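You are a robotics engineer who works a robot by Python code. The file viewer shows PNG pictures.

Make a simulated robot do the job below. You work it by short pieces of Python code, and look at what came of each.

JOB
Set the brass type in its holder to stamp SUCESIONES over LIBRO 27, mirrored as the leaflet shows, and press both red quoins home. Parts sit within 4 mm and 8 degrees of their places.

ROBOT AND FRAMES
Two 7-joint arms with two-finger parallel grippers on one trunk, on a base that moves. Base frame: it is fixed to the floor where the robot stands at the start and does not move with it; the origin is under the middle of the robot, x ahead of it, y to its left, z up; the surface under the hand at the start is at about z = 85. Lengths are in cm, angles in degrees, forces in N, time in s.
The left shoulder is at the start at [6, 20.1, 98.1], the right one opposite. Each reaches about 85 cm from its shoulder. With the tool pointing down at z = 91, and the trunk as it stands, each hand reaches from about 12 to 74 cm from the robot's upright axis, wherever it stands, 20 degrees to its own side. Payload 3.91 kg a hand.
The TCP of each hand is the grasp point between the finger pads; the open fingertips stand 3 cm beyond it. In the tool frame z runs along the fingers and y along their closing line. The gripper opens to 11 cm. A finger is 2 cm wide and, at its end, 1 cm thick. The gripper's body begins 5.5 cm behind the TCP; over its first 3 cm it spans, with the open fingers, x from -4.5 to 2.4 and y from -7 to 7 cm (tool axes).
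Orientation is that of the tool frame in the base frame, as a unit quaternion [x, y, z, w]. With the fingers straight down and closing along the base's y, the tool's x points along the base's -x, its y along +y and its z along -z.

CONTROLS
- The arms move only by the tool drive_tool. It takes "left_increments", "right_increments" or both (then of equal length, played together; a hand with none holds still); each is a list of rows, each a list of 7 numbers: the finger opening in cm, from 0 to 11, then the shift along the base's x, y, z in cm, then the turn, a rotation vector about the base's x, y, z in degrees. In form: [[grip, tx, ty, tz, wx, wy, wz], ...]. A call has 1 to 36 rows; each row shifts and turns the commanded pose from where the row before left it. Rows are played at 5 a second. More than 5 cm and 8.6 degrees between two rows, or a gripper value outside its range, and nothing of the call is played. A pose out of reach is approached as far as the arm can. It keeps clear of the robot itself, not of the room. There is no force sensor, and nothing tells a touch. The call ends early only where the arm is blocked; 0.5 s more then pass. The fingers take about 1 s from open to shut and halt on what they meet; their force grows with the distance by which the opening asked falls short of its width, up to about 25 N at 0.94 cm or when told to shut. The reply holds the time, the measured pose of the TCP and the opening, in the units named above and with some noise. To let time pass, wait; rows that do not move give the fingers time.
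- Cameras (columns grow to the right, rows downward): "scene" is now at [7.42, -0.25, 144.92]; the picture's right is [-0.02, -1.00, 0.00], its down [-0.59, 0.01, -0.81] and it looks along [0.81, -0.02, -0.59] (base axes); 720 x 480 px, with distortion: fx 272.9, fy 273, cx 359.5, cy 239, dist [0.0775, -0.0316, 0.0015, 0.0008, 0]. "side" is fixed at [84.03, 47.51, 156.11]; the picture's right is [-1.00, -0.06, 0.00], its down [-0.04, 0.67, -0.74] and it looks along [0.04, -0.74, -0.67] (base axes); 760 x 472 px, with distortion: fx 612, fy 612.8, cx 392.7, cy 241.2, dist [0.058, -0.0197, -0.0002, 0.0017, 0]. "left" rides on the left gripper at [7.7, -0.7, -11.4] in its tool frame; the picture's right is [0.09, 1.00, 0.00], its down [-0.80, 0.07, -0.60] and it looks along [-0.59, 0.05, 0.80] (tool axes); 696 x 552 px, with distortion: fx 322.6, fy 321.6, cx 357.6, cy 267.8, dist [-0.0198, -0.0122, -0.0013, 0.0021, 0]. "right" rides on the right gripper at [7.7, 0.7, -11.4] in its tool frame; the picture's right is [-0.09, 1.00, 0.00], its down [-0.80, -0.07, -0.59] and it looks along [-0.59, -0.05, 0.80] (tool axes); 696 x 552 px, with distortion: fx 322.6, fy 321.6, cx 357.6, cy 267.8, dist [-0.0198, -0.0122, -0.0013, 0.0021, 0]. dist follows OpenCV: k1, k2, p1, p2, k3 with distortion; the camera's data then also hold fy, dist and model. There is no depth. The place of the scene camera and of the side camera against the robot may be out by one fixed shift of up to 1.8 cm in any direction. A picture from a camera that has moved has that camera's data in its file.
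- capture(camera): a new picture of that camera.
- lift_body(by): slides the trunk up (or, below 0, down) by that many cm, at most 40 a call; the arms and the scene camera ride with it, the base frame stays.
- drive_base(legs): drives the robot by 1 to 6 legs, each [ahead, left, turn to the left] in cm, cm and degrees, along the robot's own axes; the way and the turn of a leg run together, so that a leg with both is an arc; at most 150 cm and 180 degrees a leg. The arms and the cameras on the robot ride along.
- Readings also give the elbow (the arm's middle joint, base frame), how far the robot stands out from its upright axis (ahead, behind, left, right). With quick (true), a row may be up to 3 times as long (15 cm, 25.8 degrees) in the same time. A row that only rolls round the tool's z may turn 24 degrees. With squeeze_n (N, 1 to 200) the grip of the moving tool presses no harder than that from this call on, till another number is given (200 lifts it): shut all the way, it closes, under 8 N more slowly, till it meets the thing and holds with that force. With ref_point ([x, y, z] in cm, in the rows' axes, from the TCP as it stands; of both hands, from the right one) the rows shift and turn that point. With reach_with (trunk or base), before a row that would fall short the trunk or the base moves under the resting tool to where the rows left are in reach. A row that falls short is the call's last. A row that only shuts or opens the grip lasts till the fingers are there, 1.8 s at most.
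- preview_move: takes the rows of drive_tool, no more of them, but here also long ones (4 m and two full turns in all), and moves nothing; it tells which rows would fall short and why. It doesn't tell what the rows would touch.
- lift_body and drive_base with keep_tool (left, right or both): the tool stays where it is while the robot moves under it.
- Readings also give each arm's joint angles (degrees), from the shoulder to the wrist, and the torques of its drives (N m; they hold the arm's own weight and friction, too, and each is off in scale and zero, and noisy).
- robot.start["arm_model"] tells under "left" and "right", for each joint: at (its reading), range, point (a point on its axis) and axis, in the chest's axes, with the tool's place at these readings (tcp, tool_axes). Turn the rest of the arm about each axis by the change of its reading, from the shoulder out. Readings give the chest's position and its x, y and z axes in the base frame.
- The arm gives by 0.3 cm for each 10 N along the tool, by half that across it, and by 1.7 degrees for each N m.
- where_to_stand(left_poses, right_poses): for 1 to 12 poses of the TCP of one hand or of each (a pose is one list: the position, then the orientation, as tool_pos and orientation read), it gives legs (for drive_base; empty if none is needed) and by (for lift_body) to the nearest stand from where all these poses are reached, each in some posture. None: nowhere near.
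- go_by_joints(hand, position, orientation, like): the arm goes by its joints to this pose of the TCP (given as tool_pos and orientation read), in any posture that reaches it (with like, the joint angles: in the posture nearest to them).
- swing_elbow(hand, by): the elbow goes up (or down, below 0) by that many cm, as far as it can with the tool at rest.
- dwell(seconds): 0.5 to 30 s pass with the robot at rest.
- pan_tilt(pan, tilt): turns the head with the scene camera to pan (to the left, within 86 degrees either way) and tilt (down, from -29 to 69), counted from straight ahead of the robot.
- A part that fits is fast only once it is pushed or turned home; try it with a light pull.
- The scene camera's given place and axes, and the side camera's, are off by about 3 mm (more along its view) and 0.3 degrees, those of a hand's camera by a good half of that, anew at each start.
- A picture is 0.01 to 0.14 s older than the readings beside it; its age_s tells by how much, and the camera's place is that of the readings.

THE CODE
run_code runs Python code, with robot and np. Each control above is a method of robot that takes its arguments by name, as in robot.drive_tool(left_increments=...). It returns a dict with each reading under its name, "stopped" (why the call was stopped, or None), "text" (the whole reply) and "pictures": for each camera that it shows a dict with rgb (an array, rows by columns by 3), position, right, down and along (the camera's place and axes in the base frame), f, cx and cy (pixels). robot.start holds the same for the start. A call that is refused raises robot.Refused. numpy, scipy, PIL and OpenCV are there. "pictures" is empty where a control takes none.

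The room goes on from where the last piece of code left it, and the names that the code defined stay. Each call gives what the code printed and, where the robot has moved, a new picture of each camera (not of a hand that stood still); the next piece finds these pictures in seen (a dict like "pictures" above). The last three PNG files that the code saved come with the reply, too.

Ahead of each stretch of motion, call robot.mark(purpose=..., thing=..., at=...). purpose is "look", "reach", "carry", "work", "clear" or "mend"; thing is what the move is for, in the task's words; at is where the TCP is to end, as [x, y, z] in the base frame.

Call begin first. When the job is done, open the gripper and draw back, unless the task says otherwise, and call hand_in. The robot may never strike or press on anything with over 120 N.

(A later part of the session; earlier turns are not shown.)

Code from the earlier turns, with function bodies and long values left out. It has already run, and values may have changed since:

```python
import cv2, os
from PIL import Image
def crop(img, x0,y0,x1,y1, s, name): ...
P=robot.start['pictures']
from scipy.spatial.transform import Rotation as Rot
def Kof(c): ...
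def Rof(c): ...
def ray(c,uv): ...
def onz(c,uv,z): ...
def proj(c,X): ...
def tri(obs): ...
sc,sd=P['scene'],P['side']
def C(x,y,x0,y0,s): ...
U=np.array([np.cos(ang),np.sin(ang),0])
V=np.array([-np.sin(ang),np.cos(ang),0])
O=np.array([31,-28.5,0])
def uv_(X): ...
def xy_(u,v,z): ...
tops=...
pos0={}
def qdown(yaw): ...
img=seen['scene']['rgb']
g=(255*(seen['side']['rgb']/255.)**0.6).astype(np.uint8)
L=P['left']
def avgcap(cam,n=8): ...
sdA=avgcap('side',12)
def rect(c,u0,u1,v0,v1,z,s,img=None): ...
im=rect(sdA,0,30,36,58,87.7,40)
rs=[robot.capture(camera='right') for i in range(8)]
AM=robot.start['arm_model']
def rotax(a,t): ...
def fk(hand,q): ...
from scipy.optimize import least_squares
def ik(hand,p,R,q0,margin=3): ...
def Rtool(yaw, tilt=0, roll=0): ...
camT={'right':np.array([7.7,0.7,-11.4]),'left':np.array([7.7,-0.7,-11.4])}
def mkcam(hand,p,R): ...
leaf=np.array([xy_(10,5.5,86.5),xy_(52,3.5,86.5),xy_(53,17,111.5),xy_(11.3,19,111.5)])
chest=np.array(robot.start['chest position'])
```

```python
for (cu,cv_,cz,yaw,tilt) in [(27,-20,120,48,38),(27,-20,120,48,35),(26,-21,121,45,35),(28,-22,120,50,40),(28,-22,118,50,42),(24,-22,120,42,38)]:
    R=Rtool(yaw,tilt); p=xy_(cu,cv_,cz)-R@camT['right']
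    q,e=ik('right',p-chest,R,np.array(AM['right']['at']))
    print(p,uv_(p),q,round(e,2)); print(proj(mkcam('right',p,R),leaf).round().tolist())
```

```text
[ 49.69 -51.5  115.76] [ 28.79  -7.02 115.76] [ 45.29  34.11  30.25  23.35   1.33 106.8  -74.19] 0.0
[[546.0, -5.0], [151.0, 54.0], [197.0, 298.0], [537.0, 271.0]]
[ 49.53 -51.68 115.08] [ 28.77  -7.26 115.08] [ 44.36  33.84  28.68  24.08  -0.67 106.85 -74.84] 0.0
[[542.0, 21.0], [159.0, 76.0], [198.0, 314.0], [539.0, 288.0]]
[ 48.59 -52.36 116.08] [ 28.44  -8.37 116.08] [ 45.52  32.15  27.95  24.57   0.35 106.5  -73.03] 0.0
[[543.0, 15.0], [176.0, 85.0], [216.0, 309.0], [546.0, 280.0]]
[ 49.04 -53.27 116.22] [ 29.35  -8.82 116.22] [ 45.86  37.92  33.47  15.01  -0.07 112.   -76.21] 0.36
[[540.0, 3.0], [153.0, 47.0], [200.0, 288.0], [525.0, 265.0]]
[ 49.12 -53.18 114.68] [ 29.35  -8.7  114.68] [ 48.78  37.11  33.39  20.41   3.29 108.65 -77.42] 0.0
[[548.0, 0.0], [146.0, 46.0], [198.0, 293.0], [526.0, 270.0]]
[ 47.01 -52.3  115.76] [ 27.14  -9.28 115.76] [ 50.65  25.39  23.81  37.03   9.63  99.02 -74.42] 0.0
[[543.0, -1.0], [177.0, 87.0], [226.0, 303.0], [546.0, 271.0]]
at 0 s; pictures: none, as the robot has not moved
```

```python
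from scipy.spatial.transform import Slerp
last=robot.start
CMD={h:[np.array(last[h+'_tool_pos'],float),Rot.from_quat(last[h+'_orientation']).as_matrix(),11.0] for h in ('left','right')}
def meas(h='right',r=None):
    r=r or last
    return np.array(r[h+'_tool_pos'],float),Rot.from_quat(r[h+'_orientation']).as_matrix()
def sync(h='right'):
    CMD[h][0],CMD[h][1]=meas(h)
def path(start,wps,vmax=4.0,wmax=7.5,acc=0.4,blend=0.35,minrows=1):
    """wps: list of (p,R,grip). returns list of poses at 5 Hz with rounded corners and ramps"""
    W=[tuple(start)]+list(wps)
    L=[max(np.linalg.norm(W[i+1][0]-W[i][0])/vmax, np.degrees(Rot.from_matrix(W[i+1][1]@W[i][1].T).magnitude())/wmax,1e-3) for i in range(len(W)-1)]
    S=np.r_[0,np.cumsum(L)]
    sl=Slerp(S,Rot.from_matrix([w[1] for w in W]))
    Pp=np.array([w[0] for w in W]); G=np.array([w[2] for w in W],float)
    def lin(s): s=min(max(s,0),S[-1]); return np.array([np.interp(s,S,Pp[:,k]) for k in range(3)]),sl(s)
    def at(s):
        for i in range(1,len(W)-1):
            b=min(blend*L[i-1],blend*L[i],2.5)
            if abs(s-S[i])<b:
                t=(s-S[i]+b)/(2*b); p0,r0=lin(S[i]-b); p1,r1=lin(S[i]); p2,r2=lin(S[i]+b)
                ra=r0*Rot.from_rotvec((r0.inv()*r1).as_rotvec()*t); rb=r1*Rot.from_rotvec((r1.inv()*r2).as_rotvec()*t)
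                return (1-t)**2*p0+2*t*(1-t)*p1+t*t*p2, ra*Rot.from_rotvec((ra.inv()*rb).as_rotvec()*t)
        return lin(s)
    n=max(int(np.ceil(S[-1]-1e-6)),minrows)
    while True:
        w=np.array([min(1,acc*(i+1),acc*(n-i)) for i in range(n)])
        if w.sum()>=S[-1]-1e-6: break
        n+=1
    ss=np.cumsum(w)/w.sum()*S[-1]
    out=[]
    for s in ss:
        p,r=at(s); out.append((p,r.as_matrix(),float(np.interp(s,S,G))))
    out[-1]=(np.array(W[-1][0],float),W[-1][1],float(W[-1][2]))
    return out
def torows(start,poses):
    rows=[]; p,R=start[0],start[1]
    for (p1,R1,g) in poses:
        rows.append([float(np.clip(g,0,11))]+[float(x) for x in p1-p]+[float(x) for x in np.degrees(Rot.from_matrix(R1@R.T).as_rotvec())]); p,R=p1,R1
    return rows
LOG=[]
def report(h='right'):
    p,R=meas(h)
    print('t',last['t'],'stopped',last['stopped'],'| pos',p,'uv',uv_(p),'err',p-CMD[h][0],'rot err',np.degrees(Rot.from_matrix(R@CMD[h][1].T).as_rotvec()),'gap',last[h+'_finger_gap'],'\n  q',last[h+'_joint angles'],'tq',last[h+'_joint torques'],'chest z',last['chest position'][2])
def play(poses,h='right',quiet=False,**kw):
    global last
    for i in range(0,len(poses),36):
        ch=poses[i:i+36]
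        last=robot.drive_tool(**{h+'_increments':torows(CMD[h],ch)},**kw)
        CMD[h]=[np.array(ch[-1][0]),ch[-1][1],ch[-1][2]]
        LOG.append((h,CMD[h],last))
        if last['stopped']:
            print(last['text']); report(h); sync(h); raise RuntimeError('stopped')
    if not quiet: report(h)
    return last
def prev(poses,h='right'):
    r=robot.preview_move(**{h+'_increments':torows(CMD[h],poses[:36])}); print(r['text']); return r
R1=Rtool(45,35); p1=xy_(26,-20,120)-R1@camT['right']
ps=path(CMD['right'],[(np.array([42,-35,115.]),Rtool(20,15),11),(p1,R1,11)])
print(len(ps)); r=prev(ps)
```

```text
11
every row is in reach
at 0 s; pictures: scene, side
```

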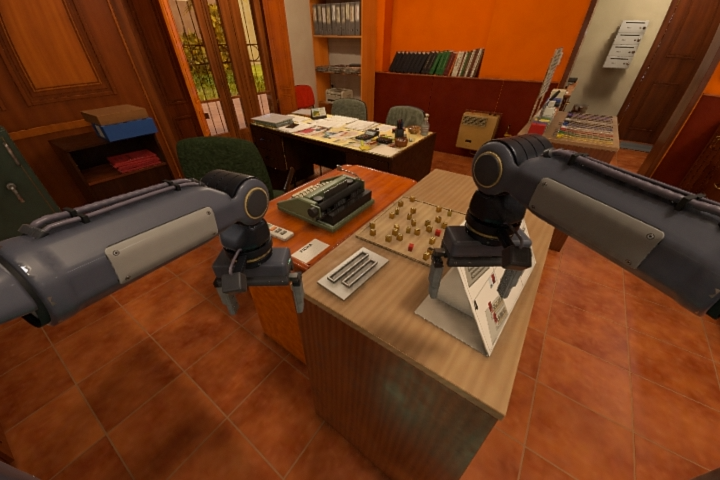

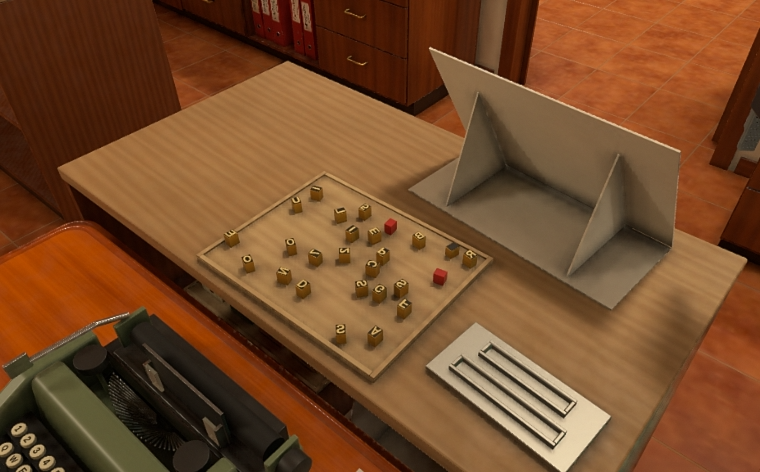

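```python
robot.mark(purpose='look',thing='leaflet',at=[float(x) for x in p1])
play(ps)
print(last['text'])
lf=avgcap('right',10)
im=np.ascontiguousarray(lf['rgb'][::-1,::-1])
crop(im,120,200,580,552,3,'a.png')
```

```text
t 3.2 stopped None | pos [ 49.33 -51.77 115.05] uv [ 28.67  -7.45 115.05] err [ 0.13 -0.21 -0.03] rot err [ 0.37  0.13 -0.1 ] gap 11.04 
  q [34.9, 29.2, -4.8, 30.1, 22.7, 104.0, -79.1] tq [-4.39, -16.03, 0.8, -6.11, 0.55, -0.15, 0.03] chest z 98.01
t: 3.2
left_tool_pos: [41.42, 16.42, 105.84]
left_orientation: [-0.001, 1.0, 0.001, -0.001]
left_finger_gap: 11.03
left_joint angles: [-17.0, 12.7, 4.2, 91.7, -19.7, 83.6, 24.7]
left_joint torques: [-3.88, -8.08, 2.04, -6.02, -0.12, -0.04, -0.08]
left_elbow: [12.81, 29.45, 129.82]
right_tool_pos: [49.33, -51.77, 115.05]
right_orientation: [-0.363, 0.881, 0.118, 0.278]
right_finger_gap: 11.04
right_joint angles: [34.9, 29.2, -4.8, 30.1, 22.7, 104.0, -79.1]
right_joint torques: [-4.39, -16.03, 0.8, -6.11, 0.55, -0.15, 0.03]
right_elbow: [19.29, -38.95, 122.74]
right joints allow a turn about the tool's z of: [250.0, -90.0]
trunk travel left (down, up): [-42.5, 16.5]
robot x, y, heading: [0.28, -0.09, -0.3]
stands out: [55.6, 28.7, 36.5, 66.4]
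chest position: [0.15, -0.09, 98.01]
chest axes: [[1.0, 0.0, -0.0016], [0.0, 1.0, 0.0008], [0.0016, -0.0008, 1.0]]
head pan, tilt: [-1.3, 35.9]
at 3 s; pictures: scene, right, side, a.png
```

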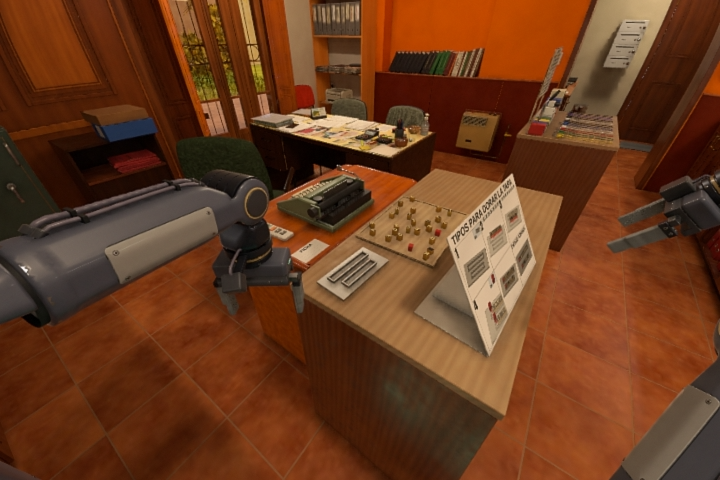

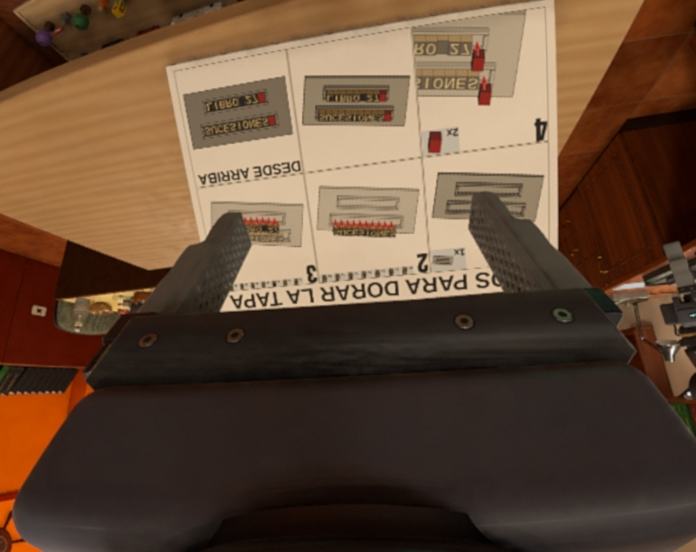

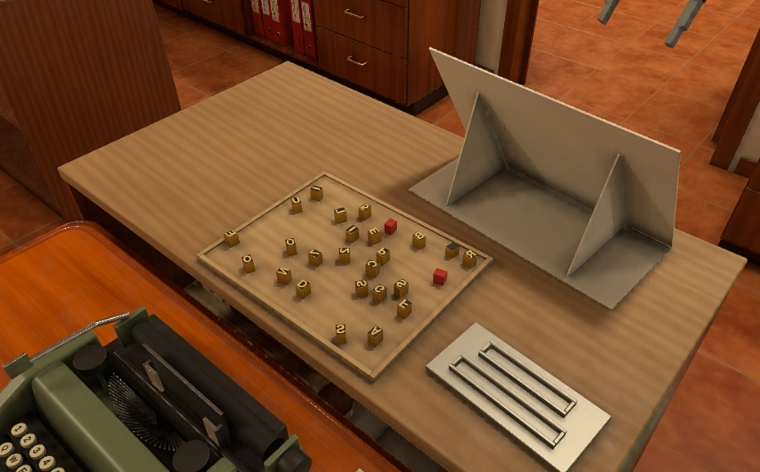

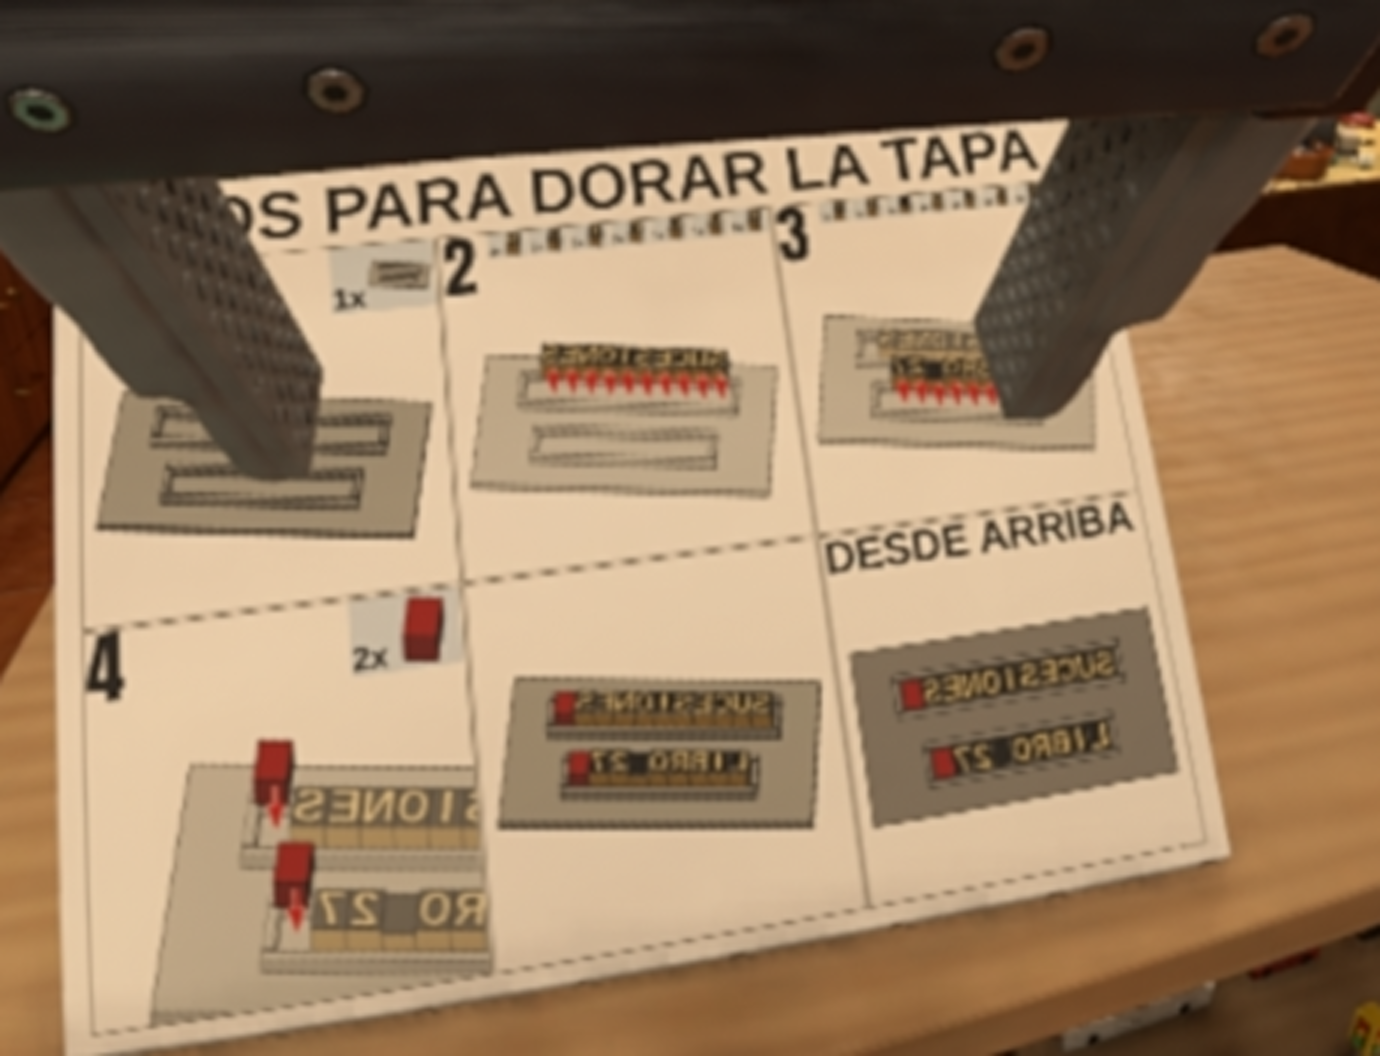

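```python
scB=seen['scene']
robot.mark(purpose='look',thing='room for the base beside the counter',at=[float(x) for x in p1])
last=robot.pan_tilt(pan=-62,tilt=62)
print(last['text'])
print({a:b for a,b in last['pictures']['scene'].items() if a!='rgb'})
g=(255*(last['pictures']['scene']['rgb']/255.)**0.6).astype(np.uint8)
crop(g,0,0,720,480,2,'a.png')
```

```text
t: 5.0
left_tool_pos: [41.43, 16.41, 105.84]
left_orientation: [-0.001, 1.0, 0.001, -0.001]
left_finger_gap: 11.03
left_joint angles: [-17.0, 12.7, 4.2, 91.7, -19.7, 83.6, 24.7]
left_joint torques: [-3.98, -8.09, 1.98, -6.08, -0.12, -0.03, -0.07]
left_elbow: [12.81, 29.45, 129.82]
right_tool_pos: [49.35, -51.78, 115.04]
right_orientation: [-0.363, 0.881, 0.118, 0.278]
right_finger_gap: 11.04
right_joint angles: [34.9, 29.2, -4.8, 30.1, 22.7, 104.0, -79.1]
right_joint torques: [-4.21, -15.97, 0.88, -6.28, 0.62, -0.11, -0.01]
right_elbow: [19.29, -38.95, 122.74]
trunk travel left (down, up): [-42.5, 16.5]
robot x, y, heading: [0.28, -0.09, -0.3]
stands out: [55.6, 28.7, 36.5, 66.4]
chest position: [0.16, -0.09, 98.01]
chest axes: [[1.0, 0.0, -0.0016], [0.0, 1.0, 0.0009], [0.0016, -0.0009, 1.0]]
head pan, tilt: [-61.9, 62.0]
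Traceback (most recent call last):
  File "code10", line 6, in <module>
    print({a:b for a,b in last['pictures']['scene'].items() if a!='rgb'})
                          ~~~~~~~~~~~~~~~~^^^^^^^^^
KeyError: 'scene'
at 5 s; pictures: scene, side
```

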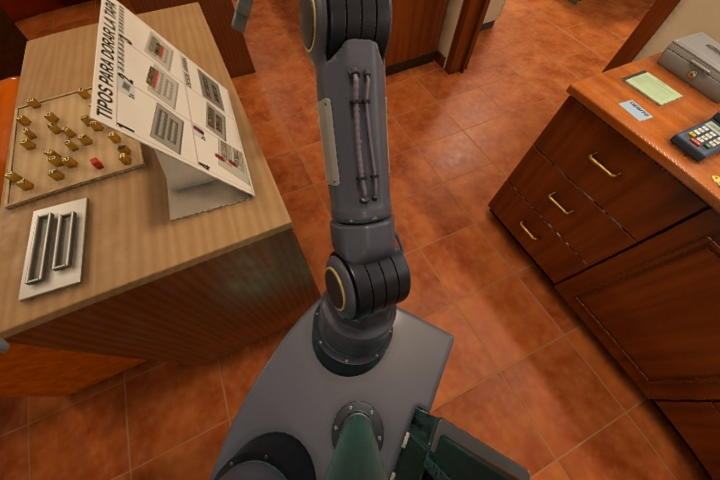

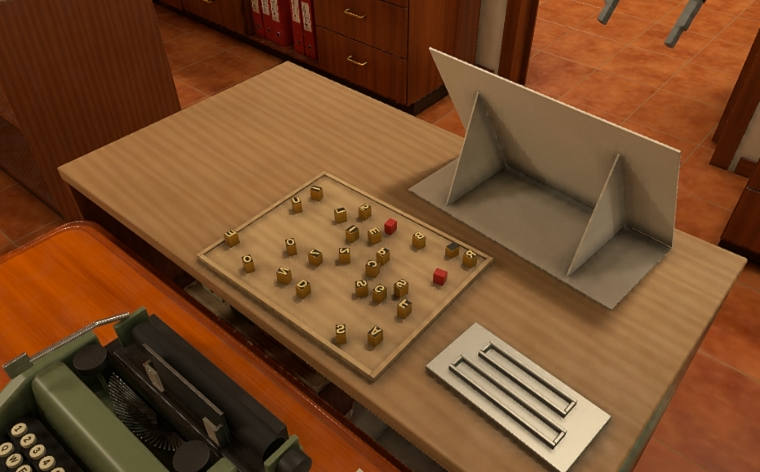

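```python
import time,re
scC=seen['scene']; print({a:b for a,b in scC.items() if a!='rgb'})
t0=time.time(); ST=[]
def legs2pose(legs,x=0,y=0,h=0):
    for a,l,t in legs:
        c,s=np.cos(np.radians(h)),np.sin(np.radians(h)); x+=c*a-s*l; y+=s*a+c*l; h+=t
    return x,y,h
for hand in ('right','left'):
  for u in (30,38,44,48,52,56):
    for v in (15,30,45):
        if time.time()-t0>100: break
        r=robot.where_to_stand(**{hand+'_poses':[list(xy_(u,v,91))+list(qdown(-37))]})
        if r.get('legs') is None: print(hand,u,v,None); continue
        x,y,h=legs2pose(r['legs']); w=uv_([x,y,0]); ST.append((w[0],w[1],h+37.2))
        print(hand,u,v,r['legs'],r['by'],'axis',w[:2],'rel heading',round(h+37.2))
print(time.time()-t0)
```

```text
{'position': array([  0.66,  -6.54, 140.86]), 'right': array([-0.88, -0.47,  0.  ]), 'down': array([-0.42,  0.78, -0.47]), 'along': array([ 0.22, -0.41, -0.88]), 'f': 272.9, 'cx': 359.5, 'cy': 239.0, 'fy': 273.0, 'dist': array([ 0.08, -0.03,  0.  ,  0.  ,  0.  ]), 'model': 'radial', 'age_s': 0.048}
right 30 15 [[7.5, -7.5, 0.0]] 10.0 axis [-31.42   2.52] rel heading 37
right 30 30 [[22.5, 15.0, 0.0]] 0.0 axis [-33.07  29.51] rel heading 37
right 30 45 [[22.5, 15.0, 0.0], [0.0, 0.0, 15.0]] 0.0 axis [-33.07  29.51] rel heading 52
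right 38 15 [[7.5, -7.5, 0.0], [0.0, 0.0, 30.0]] 10.0 axis [-31.42   2.52] rel heading 67
right 38 30 [[22.5, 15.0, 0.0], [0.0, 0.0, 15.0]] 10.0 axis [-33.07  29.51] rel heading 52
right 38 45 [[22.5, 15.0, 0.0], [0.0, 0.0, 30.0]] 10.0 axis [-33.07  29.51] rel heading 67
right 44 15 [[7.5, -7.5, 0.0], [0.0, 0.0, 30.0]] 10.0 axis [-31.42   2.52] rel heading 67
right 44 30 [[22.5, 15.0, 0.0], [0.0, 0.0, 30.0]] 10.0 axis [-33.07  29.51] rel heading 67
right 44 45 [[22.5, 15.0, 0.0], [0.0, 0.0, 30.0]] 10.0 axis [-33.07  29.51] rel heading 67
right 48 15 [[30.0, -67.5, 0.0], [0.0, 0.0, 30.0]] 0.0 axis [ 22.78 -31.67] rel heading 67
right 48 30 [[22.5, 15.0, 0.0], [0.0, 0.0, 30.0]] 10.0 axis [-33.07  29.51] rel heading 67
right 48 45 [[67.5, 52.5, 0.0]] 10.0 axis [-19.9   86.59] rel heading 37
right 52 15 [[30.0, -67.5, 0.0], [0.0, 0.0, 30.0]] 0.0 axis [ 22.78 -31.67] rel heading 67
right 52 30 [[30.0, -67.5, 0.0], [0.0, 0.0, 90.0]] 0.0 axis [ 22.78 -31.67] rel heading 127
right 52 45 None
right 56 15 [[30.0, -67.5, 0.0], [0.0, 0.0, 30.0]] 0.0 axis [ 22.78 -31.67] rel heading 67
right 56 30 [[30.0, -67.5, 0.0], [0.0, 0.0, 90.0]] 0.0 axis [ 22.78 -31.67] rel heading 127
right 56 45 None
left 30 15 [[7.5, -7.5, 0.0], [0.0, 0.0, -60.0]] 0.0 axis [-31.42   2.52] rel heading -23
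left 30 30 [[7.5, -7.5, 0.0], [0.0, 0.0, -60.0]] 0.0 axis [-31.42   2.52] rel heading -23
left 30 45 [[15.0, 7.5, 0.0], [0.0, 0.0, -60.0]] 10.0 axis [-34.51  19.  ] rel heading -23
left 38 15 [[15.0, -60.0, 0.0]] 0.0 axis [  6.3  -34.76] rel heading 37
left 38 30 [[30.0, -67.5, 0.0]] 0.0 axis [ 22.78 -31.67] rel heading 37
left 38 45 [[22.5, 15.0, 0.0], [0.0, 0.0, -90.0]] 10.0 axis [-33.07  29.51] rel heading -53
left 44 15 [[22.5, -67.5, 0.0]] 0.0 axis [ 16.81 -36.2 ] rel heading 37
left 44 30 [[30.0, -67.5, 0.0]] 10.0 axis [ 22.78 -31.67] rel heading 37
left 44 45 [[22.5, 15.0, 0.0], [0.0, 0.0, -90.0]] 10.0 axis [-33.07  29.51] rel heading -53
left 48 15 [[22.5, -67.5, 0.0]] 0.0 axis [ 16.81 -36.2 ] rel heading 37
left 48 30 [[37.5, -75.0, 0.0]] 0.0 axis [ 33.29 -33.11] rel heading 37
left 48 45 [[52.5, -82.5, 0.0], [0.0, 0.0, -30.0]] 10.0 axis [ 49.77 -30.01] rel heading 7
left 52 15 [[30.0, -67.5, 0.0]] 0.0 axis [ 22.78 -31.67] rel heading 37
left 52 30 [[37.5, -75.0, 0.0]] 0.0 axis [ 33.29 -33.11] rel heading 37
left 52 45 [[52.5, -82.5, 0.0], [0.0, 0.0, -30.0]] 10.0 axis [ 49.77 -30.01] rel heading 7
left 56 15 [[30.0, -67.5, 0.0]] 0.0 axis [ 22.78 -31.67] rel heading 37
left 56 30 [[45.0, -82.5, 0.0]] 0.0 axis [ 43.8  -34.55] rel heading 37
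left 56 45 [[52.5, -82.5, 0.0], [0.0, 0.0, -30.0]] 10.0 axis [ 49.77 -30.01] rel heading 7
14.561495304107666
at 5 s; pictures: scene, side
```

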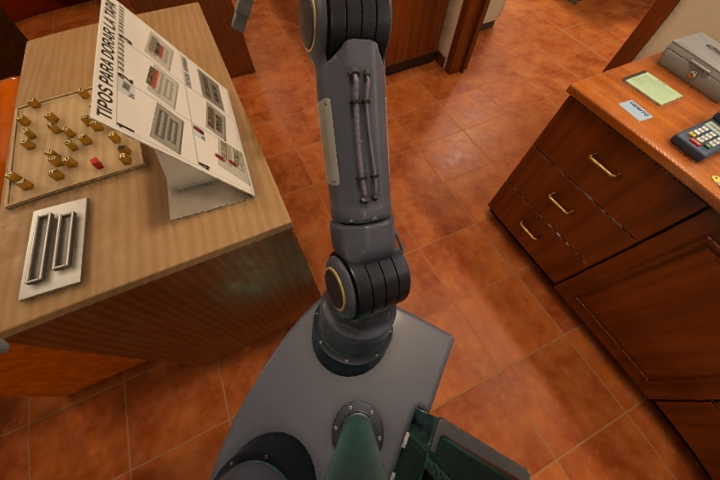

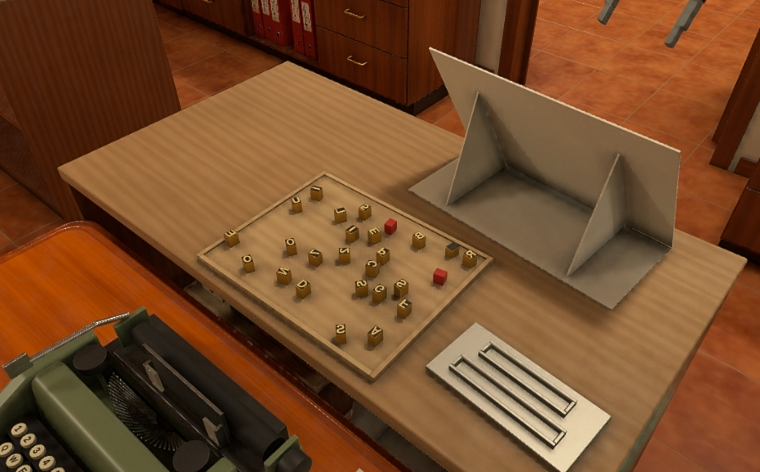

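```python
import glob,subprocess
print(subprocess.run("fc-list | head -20; find / -name '*.ttf' 2>/dev/null | grep -v proc | head -30; nproc",shell=True,capture_output=True,text=True).stdout)
need=['S1','S2','S3','U','C','E1','E2','I1','I2','O1','O2','N','L','B','R','sp','2','7','Q1','Q2']
tiles=[]
for k in need:
    w=uv_(pos0[k]); t=rect(sdA,w[0]-1.8,w[0]+1.8,w[1]-1.8,w[1]+1.8,89.1,75).copy()
    t=cv2.resize(t,(270,270)); cv2.putText(t,k,(5,25),0,0.9,(255,255,255),2); tiles.append(t)
Image.fromarray(np.vstack([np.hstack(tiles[i*5:i*5+5]) for i in range(4)])).save('a.png')
```

```text
1
at 5 s; pictures: a.png
```

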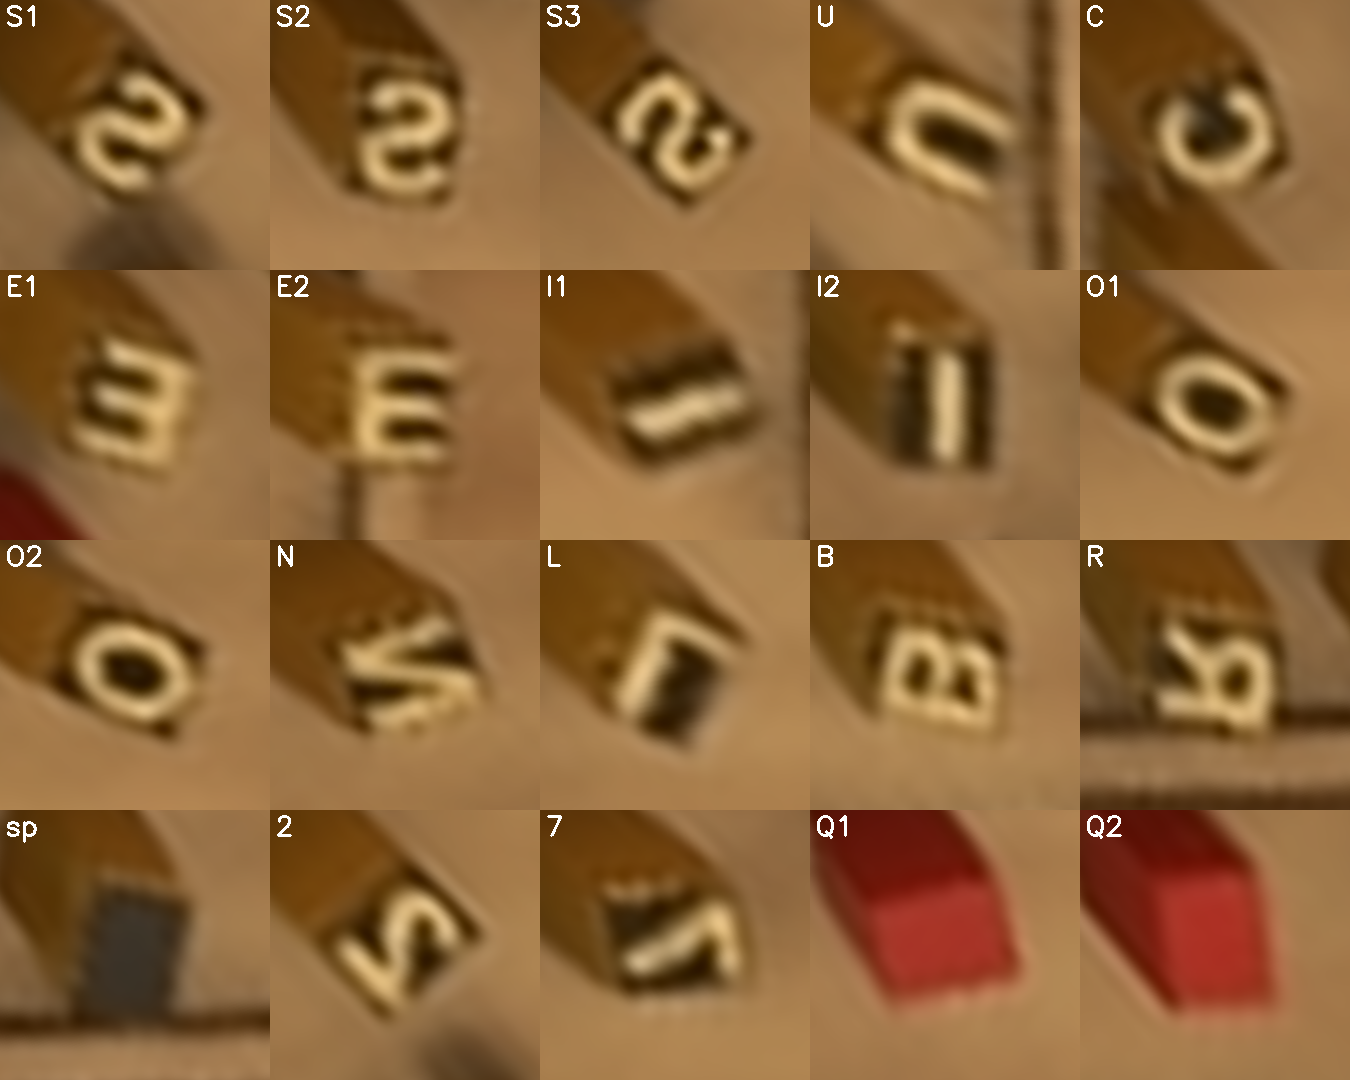

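```python
psi0={'S1':-38,'S2':-6,'S3':47,'U':-118,'C':-68,'E1':-18,'E2':180,'I1':-67,'I2':0,'O1':55,'O2':66,'N':-63,'L':150,'B':-100,'R':-95,'sp':-12,'2':-48,'7':-85,'Q1':-73,'Q2':3,'A':2,'D':2,'G':2,'F':2,'P':2,'5?':2}
sdB=avgcap('side',6)
def tips(p,R,g):
    return np.array([p+R@np.array([x,s*(g/2+y),3.0]) for s in (-1,1) for (x,y) in ((-1,0),(1,0),(1,1),(-1,1))])
def cropdraw(c,x0,y0,x1,y1,s,polys=(),pts=(),gamma=1,col=(0,255,0)):
    img=c['rgb'][y0:y1,x0:x1]
    if gamma!=1: img=(255*(img/255.)**gamma).astype(np.uint8)
    im=cv2.resize(img,None,fx=s,fy=s,interpolation=cv2.INTER_CUBIC)
    f=lambda X:((np.atleast_2d(proj(c,X))-[x0,y0]+.5)*s-.5)
    for pl in polys: cv2.polylines(im,[np.round(f(pl)*16).astype(np.int32)],True,col,1,cv2.LINE_AA,4)
    for p in pts: q=f(p)[0]; cv2.circle(im,(int(q[0]),int(q[1])),3,(255,0,255),-1)
    return im
p,R=meas(); T=tips(p,R,11.04)
a=cropdraw(sdB,585,0,715,60,10,[T[:4],T[4:]])
b=cropdraw(scB,595,200,660,265,10,[T[:4],T[4:]],gamma=.7)
pl,Rl=meas('left'); Tl=tips(pl,Rl,11.03)
c=cropdraw(scB,220,275,310,325,7,[Tl[:4],Tl[4:]],gamma=.7)
cc=np.zeros((650,650,3),np.uint8); cc[:350,:630]=c
Image.fromarray(np.vstack([a,np.hstack([b,cc])])).save('a.png')
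d=cropdraw(lf,190,170,530,270,4,[T[:4],T[4:]],gamma=.7)
Image.fromarray(d).save('b.png')
```

```text
at 5 s; pictures: a.png, b.png
```

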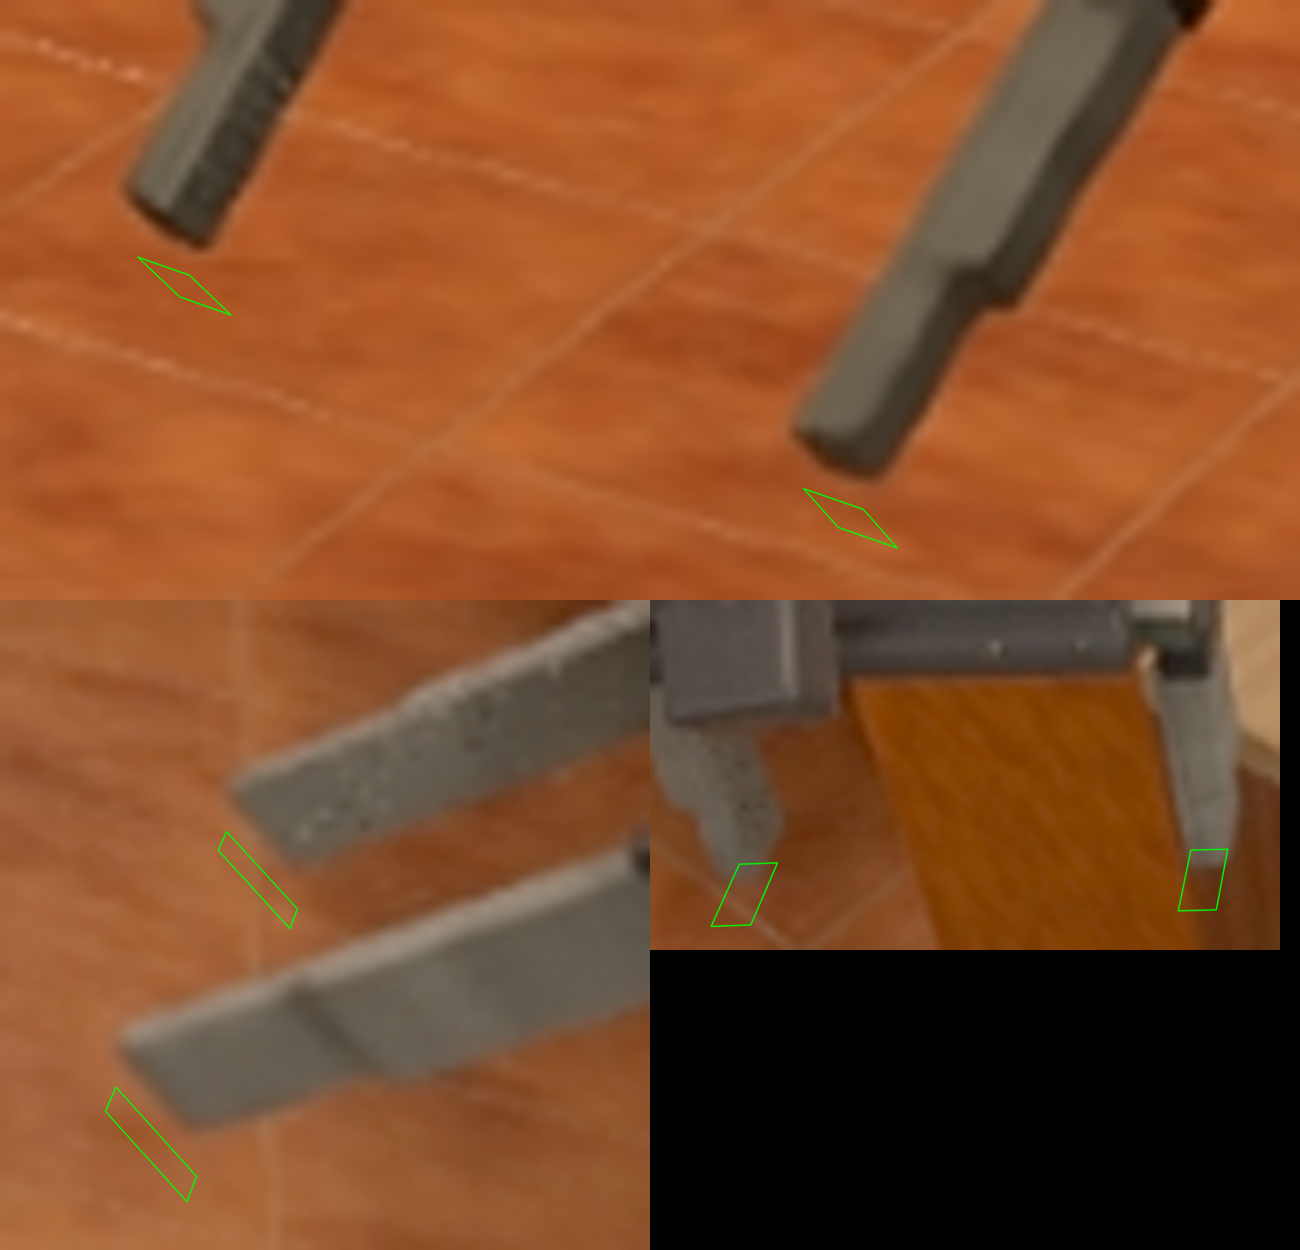

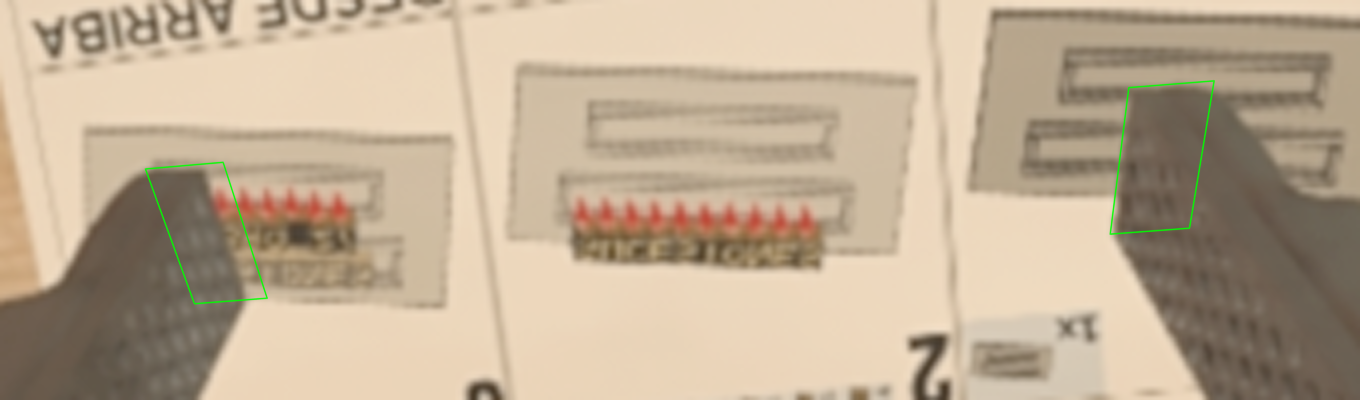

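```python
obs=[(sdB,T[:4].mean(0),None),(sdB,T[4:].mean(0),None),(scB,T[:4].mean(0),None),(scB,T[4:].mean(0),None),(scB,Tl[:4].mean(0),None),(scB,Tl[4:].mean(0),None)]
dpx=[(-1.3,-6.5),(-1.3,-6.5),(1.4,-5.2),(1.4,-5.2),(0.5,-6.6),(0.5,-6.6)]
def f(s): return np.concatenate([proj(c,X+s)-proj(c,X)-d for (c,X,_),d in zip(obs,dpx)])
s=least_squares(f,np.zeros(3)); SH=s.x; print(SH,s.fun)
def fix(c):
    c=dict(c); c['position']=np.array(c['position'])-SH; return c
sdF,scF,scBF,scCF=fix(sdA),fix(sc),fix(scB),fix(scC)
print('counter corner', tri([(sdF,(746,259)),(P['right'],(251,17))]), tri([(scF,(504,415)),(P['right'],(251,17))]))
print('leaflet corner', tri([(sdF,(672,248)),(P['right'],(265,147))]),tri([(sdF,(612,308)),(P['right'],(396,233))]), tri([(lf,(553,0)),(P['right'],(265,147))]))
print('left corner', uv_(onz(P['right'],(628,282),85)), uv_(onz(scF,(304,287),85)))
L=P['left']
crop((255*(L['rgb']/255.)**.7).astype(np.uint8),150,0,550,320,3,'a.png')
crop((255*(scC['rgb']/255.)**.6).astype(np.uint8),0,150,360,480,3.5,'b.png')
crop((255*(scB['rgb']/255.)**.7).astype(np.uint8),220,200,400,380,6,'c.png')
```

```text
[ 0.5  -0.12  1.01] [-0.47  0.13 -0.21 -0.17  0.03 -0.32  0.16 -0.98 -0.08  0.86 -0.27  0.79]
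counter corner (array([ 30.15, -28.93,  84.25]), array([0.02, 0.02])) (array([ 30.31, -28.53,  84.9 ]), array([0.26, 0.26]))
leaflet corner (array([ 41.77, -30.19,  85.08]), array([0.19, 0.19])) (array([ 54.26, -15.9 ,  85.26]), array([0.03, 0.03])) (array([ 41.82, -30.19,  85.57]), array([0.04, 0.04]))
left corner [-0.7  58.89 85.  ] [ 0.36 54.73 85.  ]
at 5 s; pictures: a.png, b.png, c.png
```

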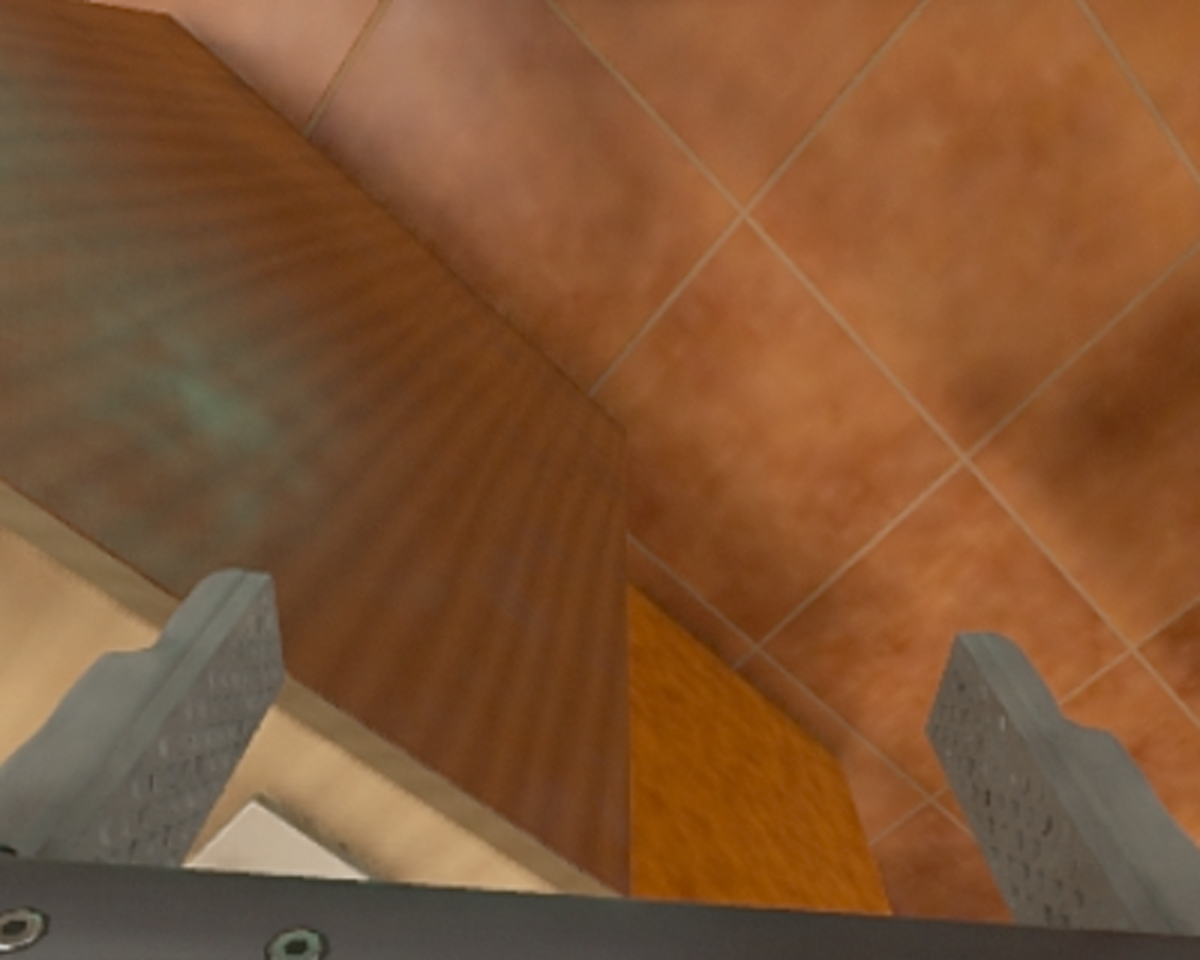

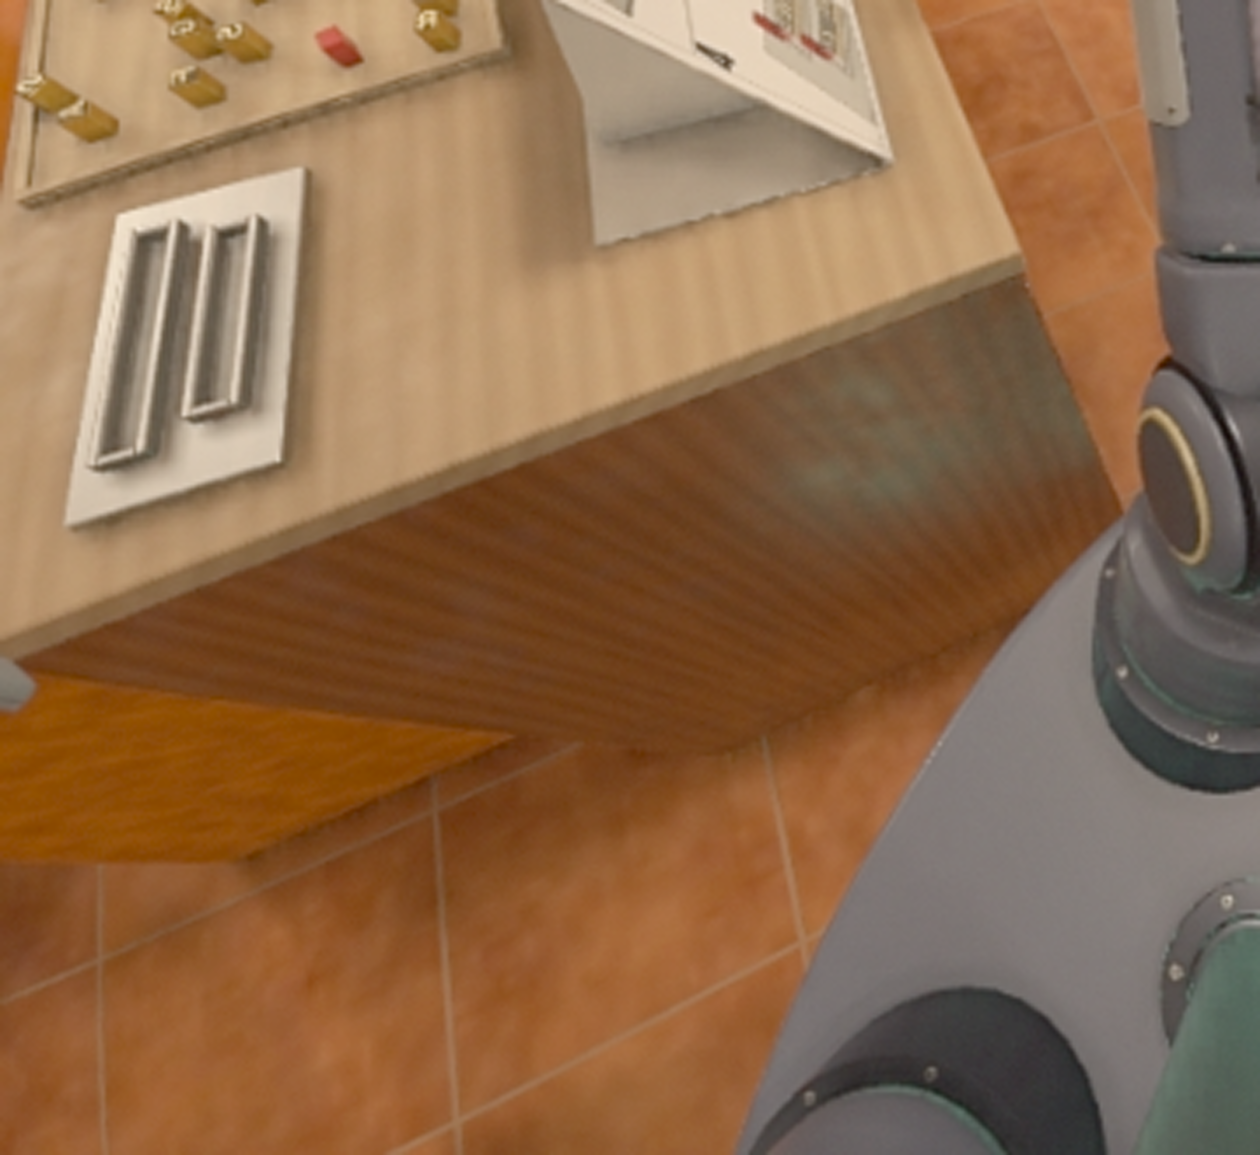

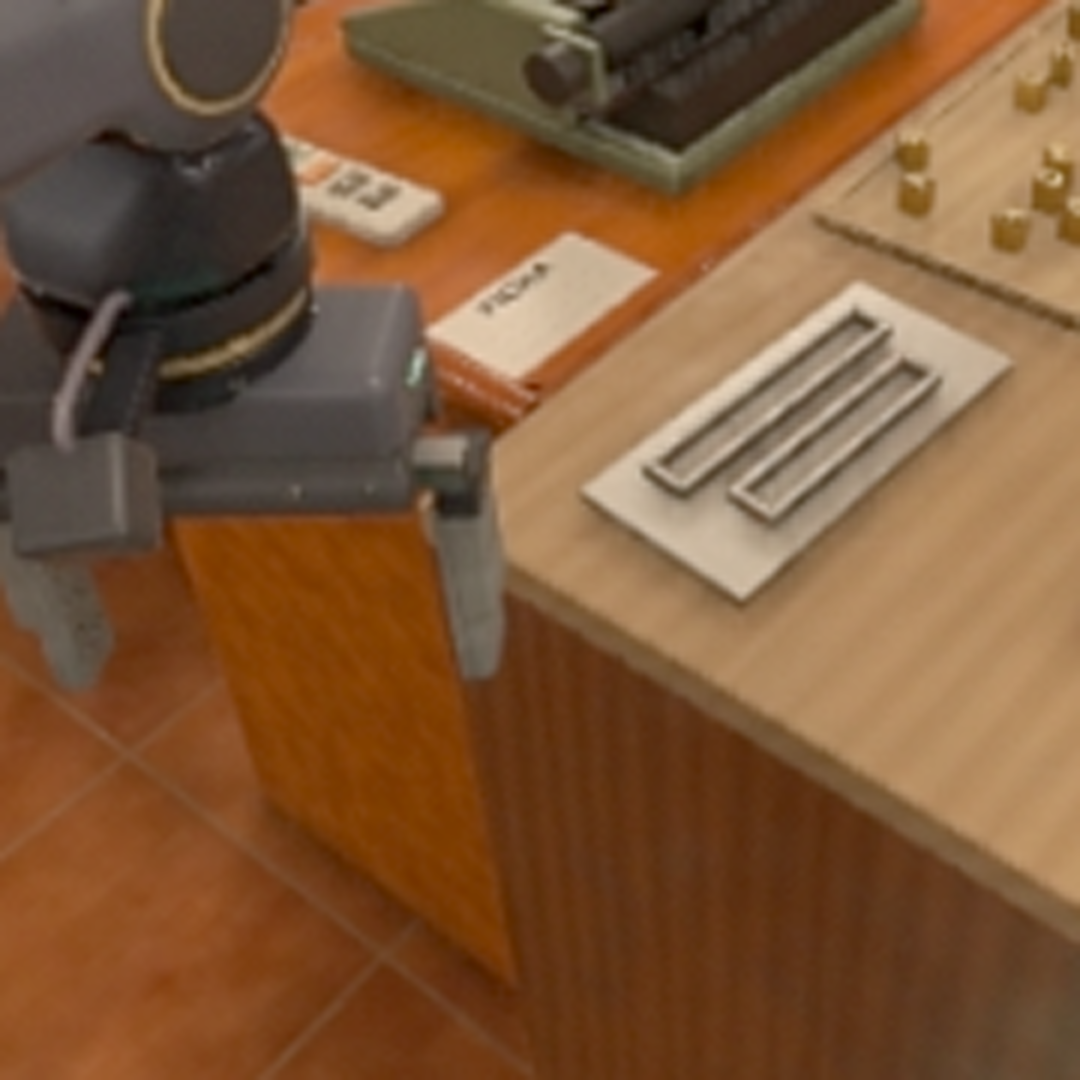

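```python
for n,p in {'panel far corner':(627,432),'panel near corner':(165,14),'orange a':(630,585),'orange corner':(840,760)}.items():
    print(n,uv_(onz(L,C(*p,150,0,3),0)))
for n,p in {'panel corner':(720,755),'orange a':(520,737),'orange corner':(240,861)}.items():
    print(n,uv_(onz(scCF,C(*p,0,150,3.5),0)))
for z in (72,74,76,78): print(z,[uv_(onz(scBF,C(*p,220,200,6),z)) for p in [(440,385),(515,420),(700,272)]])
print('typewriter corner',tri([(scBF,C(680,185,220,200,6)),(sdF,(298,440))]))
for z in (80,83,86): print('plate',z,[onz(scCF,p,z)[:2] for p in [(453,337),(397,307),(322,297),(275,350),(240,410),(212,478)]])
pos1={k:onz(sdF,C(*p,190,160,4),88.1) for k,p in tops.items()}
for (x,y,h) in [(66.5,50.5,5)]:
    print(uv_([x,y,0]))
    Rb=Rot.from_euler('z',h,degrees=True).as_matrix(); ch=np.array([x,y,110.]); sh=ch+Rb@np.array([5.86,-20.13,0]); print('shoulder',uv_(sh))
    for k in need:
        w=pos1[k]+[0,0,22]; d=w-sh
        print(k,uv_(pos1[k]),round(np.linalg.norm(d),1),'radial',round(np.degrees(np.arctan2(d@V,d@U))),'psi',psi0[k])
```

```text
panel far corner [-1.01 58.81  0.  ]
panel near corner [-0.51 -0.76  0.  ]
orange a [12.92 72.06  0.  ]
orange corner [ 12.46 113.12   0.  ]
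panel corner [-0.34 58.61  0.  ]
orange a [12.94 81.2   0.  ]
orange corner [ 12.7  113.24   0.  ]
72 [array([14.94, 77.66, 72.  ]), array([15.36, 71.19, 72.  ]), array([34.46, 71.64, 72.  ])]
74 [array([13.51, 75.72, 74.  ]), array([13.93, 69.43, 74.  ]), array([32.5 , 69.87, 74.  ])]
76 [array([12.09, 73.78, 76.  ]), array([12.49, 67.67, 76.  ]), array([30.53, 68.1 , 76.  ])]
78 [array([10.66, 71.84, 78.  ]), array([11.06, 65.92, 78.  ]), array([28.56, 66.32, 78.  ])]
typewriter corner (array([97.73,  7.82, 82.9 ]), array([0.67, 0.67]))
plate 80 [array([-12.63, -23.37]), array([ -0.07, -23.47]), array([ 15.51, -17.63]), array([18.14, -4.12]), array([17.67,  6.81]), array([15.55, 16.16])]
plate 83 [array([-11.99, -22.52]), array([ -0.06, -22.61]), array([ 14.74, -17.07]), array([17.24, -4.24]), array([16.79,  6.14]), array([14.78, 15.02])]
plate 86 [array([-11.35, -21.67]), array([ -0.05, -21.76]), array([ 13.97, -16.51]), array([16.34, -4.35]), array([15.91,  5.48]), array([14.01, 13.89])]
[-19.49  84.39   0.  ]
shoulder [ -1.62  73.41 110.  ]
S1 [41.12 46.71 88.1 ] 50.4 radial -32 psi -38
S2 [36.48 42.89 88.1 ] 48.8 radial -39 psi -6
S3 [37.32 55.11 88.1 ] 43.0 radial -25 psi 47
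U [63.47 39.4  88.1 ] 73.4 radial -28 psi -118
C [42.65 42.57 88.1 ] 54.0 radial -35 psi -68
E1 [47.61 36.56 88.1 ] 61.5 radial -37 psi -18
E2 [65.24 52.36 88.1 ] 70.1 radial -17 psi 180
I1 [63.06 34.8  88.1 ] 75.3 radial -31 psi -67
I2 [50.71 38.63 88.1 ] 62.8 radial -34 psi 0
O1 [56.17 47.42 88.1 ] 63.4 radial -24 psi 55
O2 [58.4  54.46 88.1 ] 62.9 radial -18 psi 66
N [51.96 52.61 88.1 ] 57.5 radial -21 psi -63
L [55.64 36.41 88.1 ] 68.2 radial -33 psi 150
B [41.31 32.64 88.1 ] 59.2 radial -44 psi -100
R [32.27 30.8  88.1 ] 54.5 radial -52 psi -95
sp [35.54 31.29 88.1 ] 56.2 radial -49 psi -12
2 [48.12 43.19 88.1 ] 58.2 radial -31 psi -48
7 [51.25 46.63 88.1 ] 59.3 radial -27 psi -85
Q1 [33.42 37.13 88.1 ] 50.4 radial -46 psi -73
Q2 [46.94 33.14 88.1 ] 63.1 radial -40 psi 3
at 5 s; pictures: none, as the robot has not moved
```

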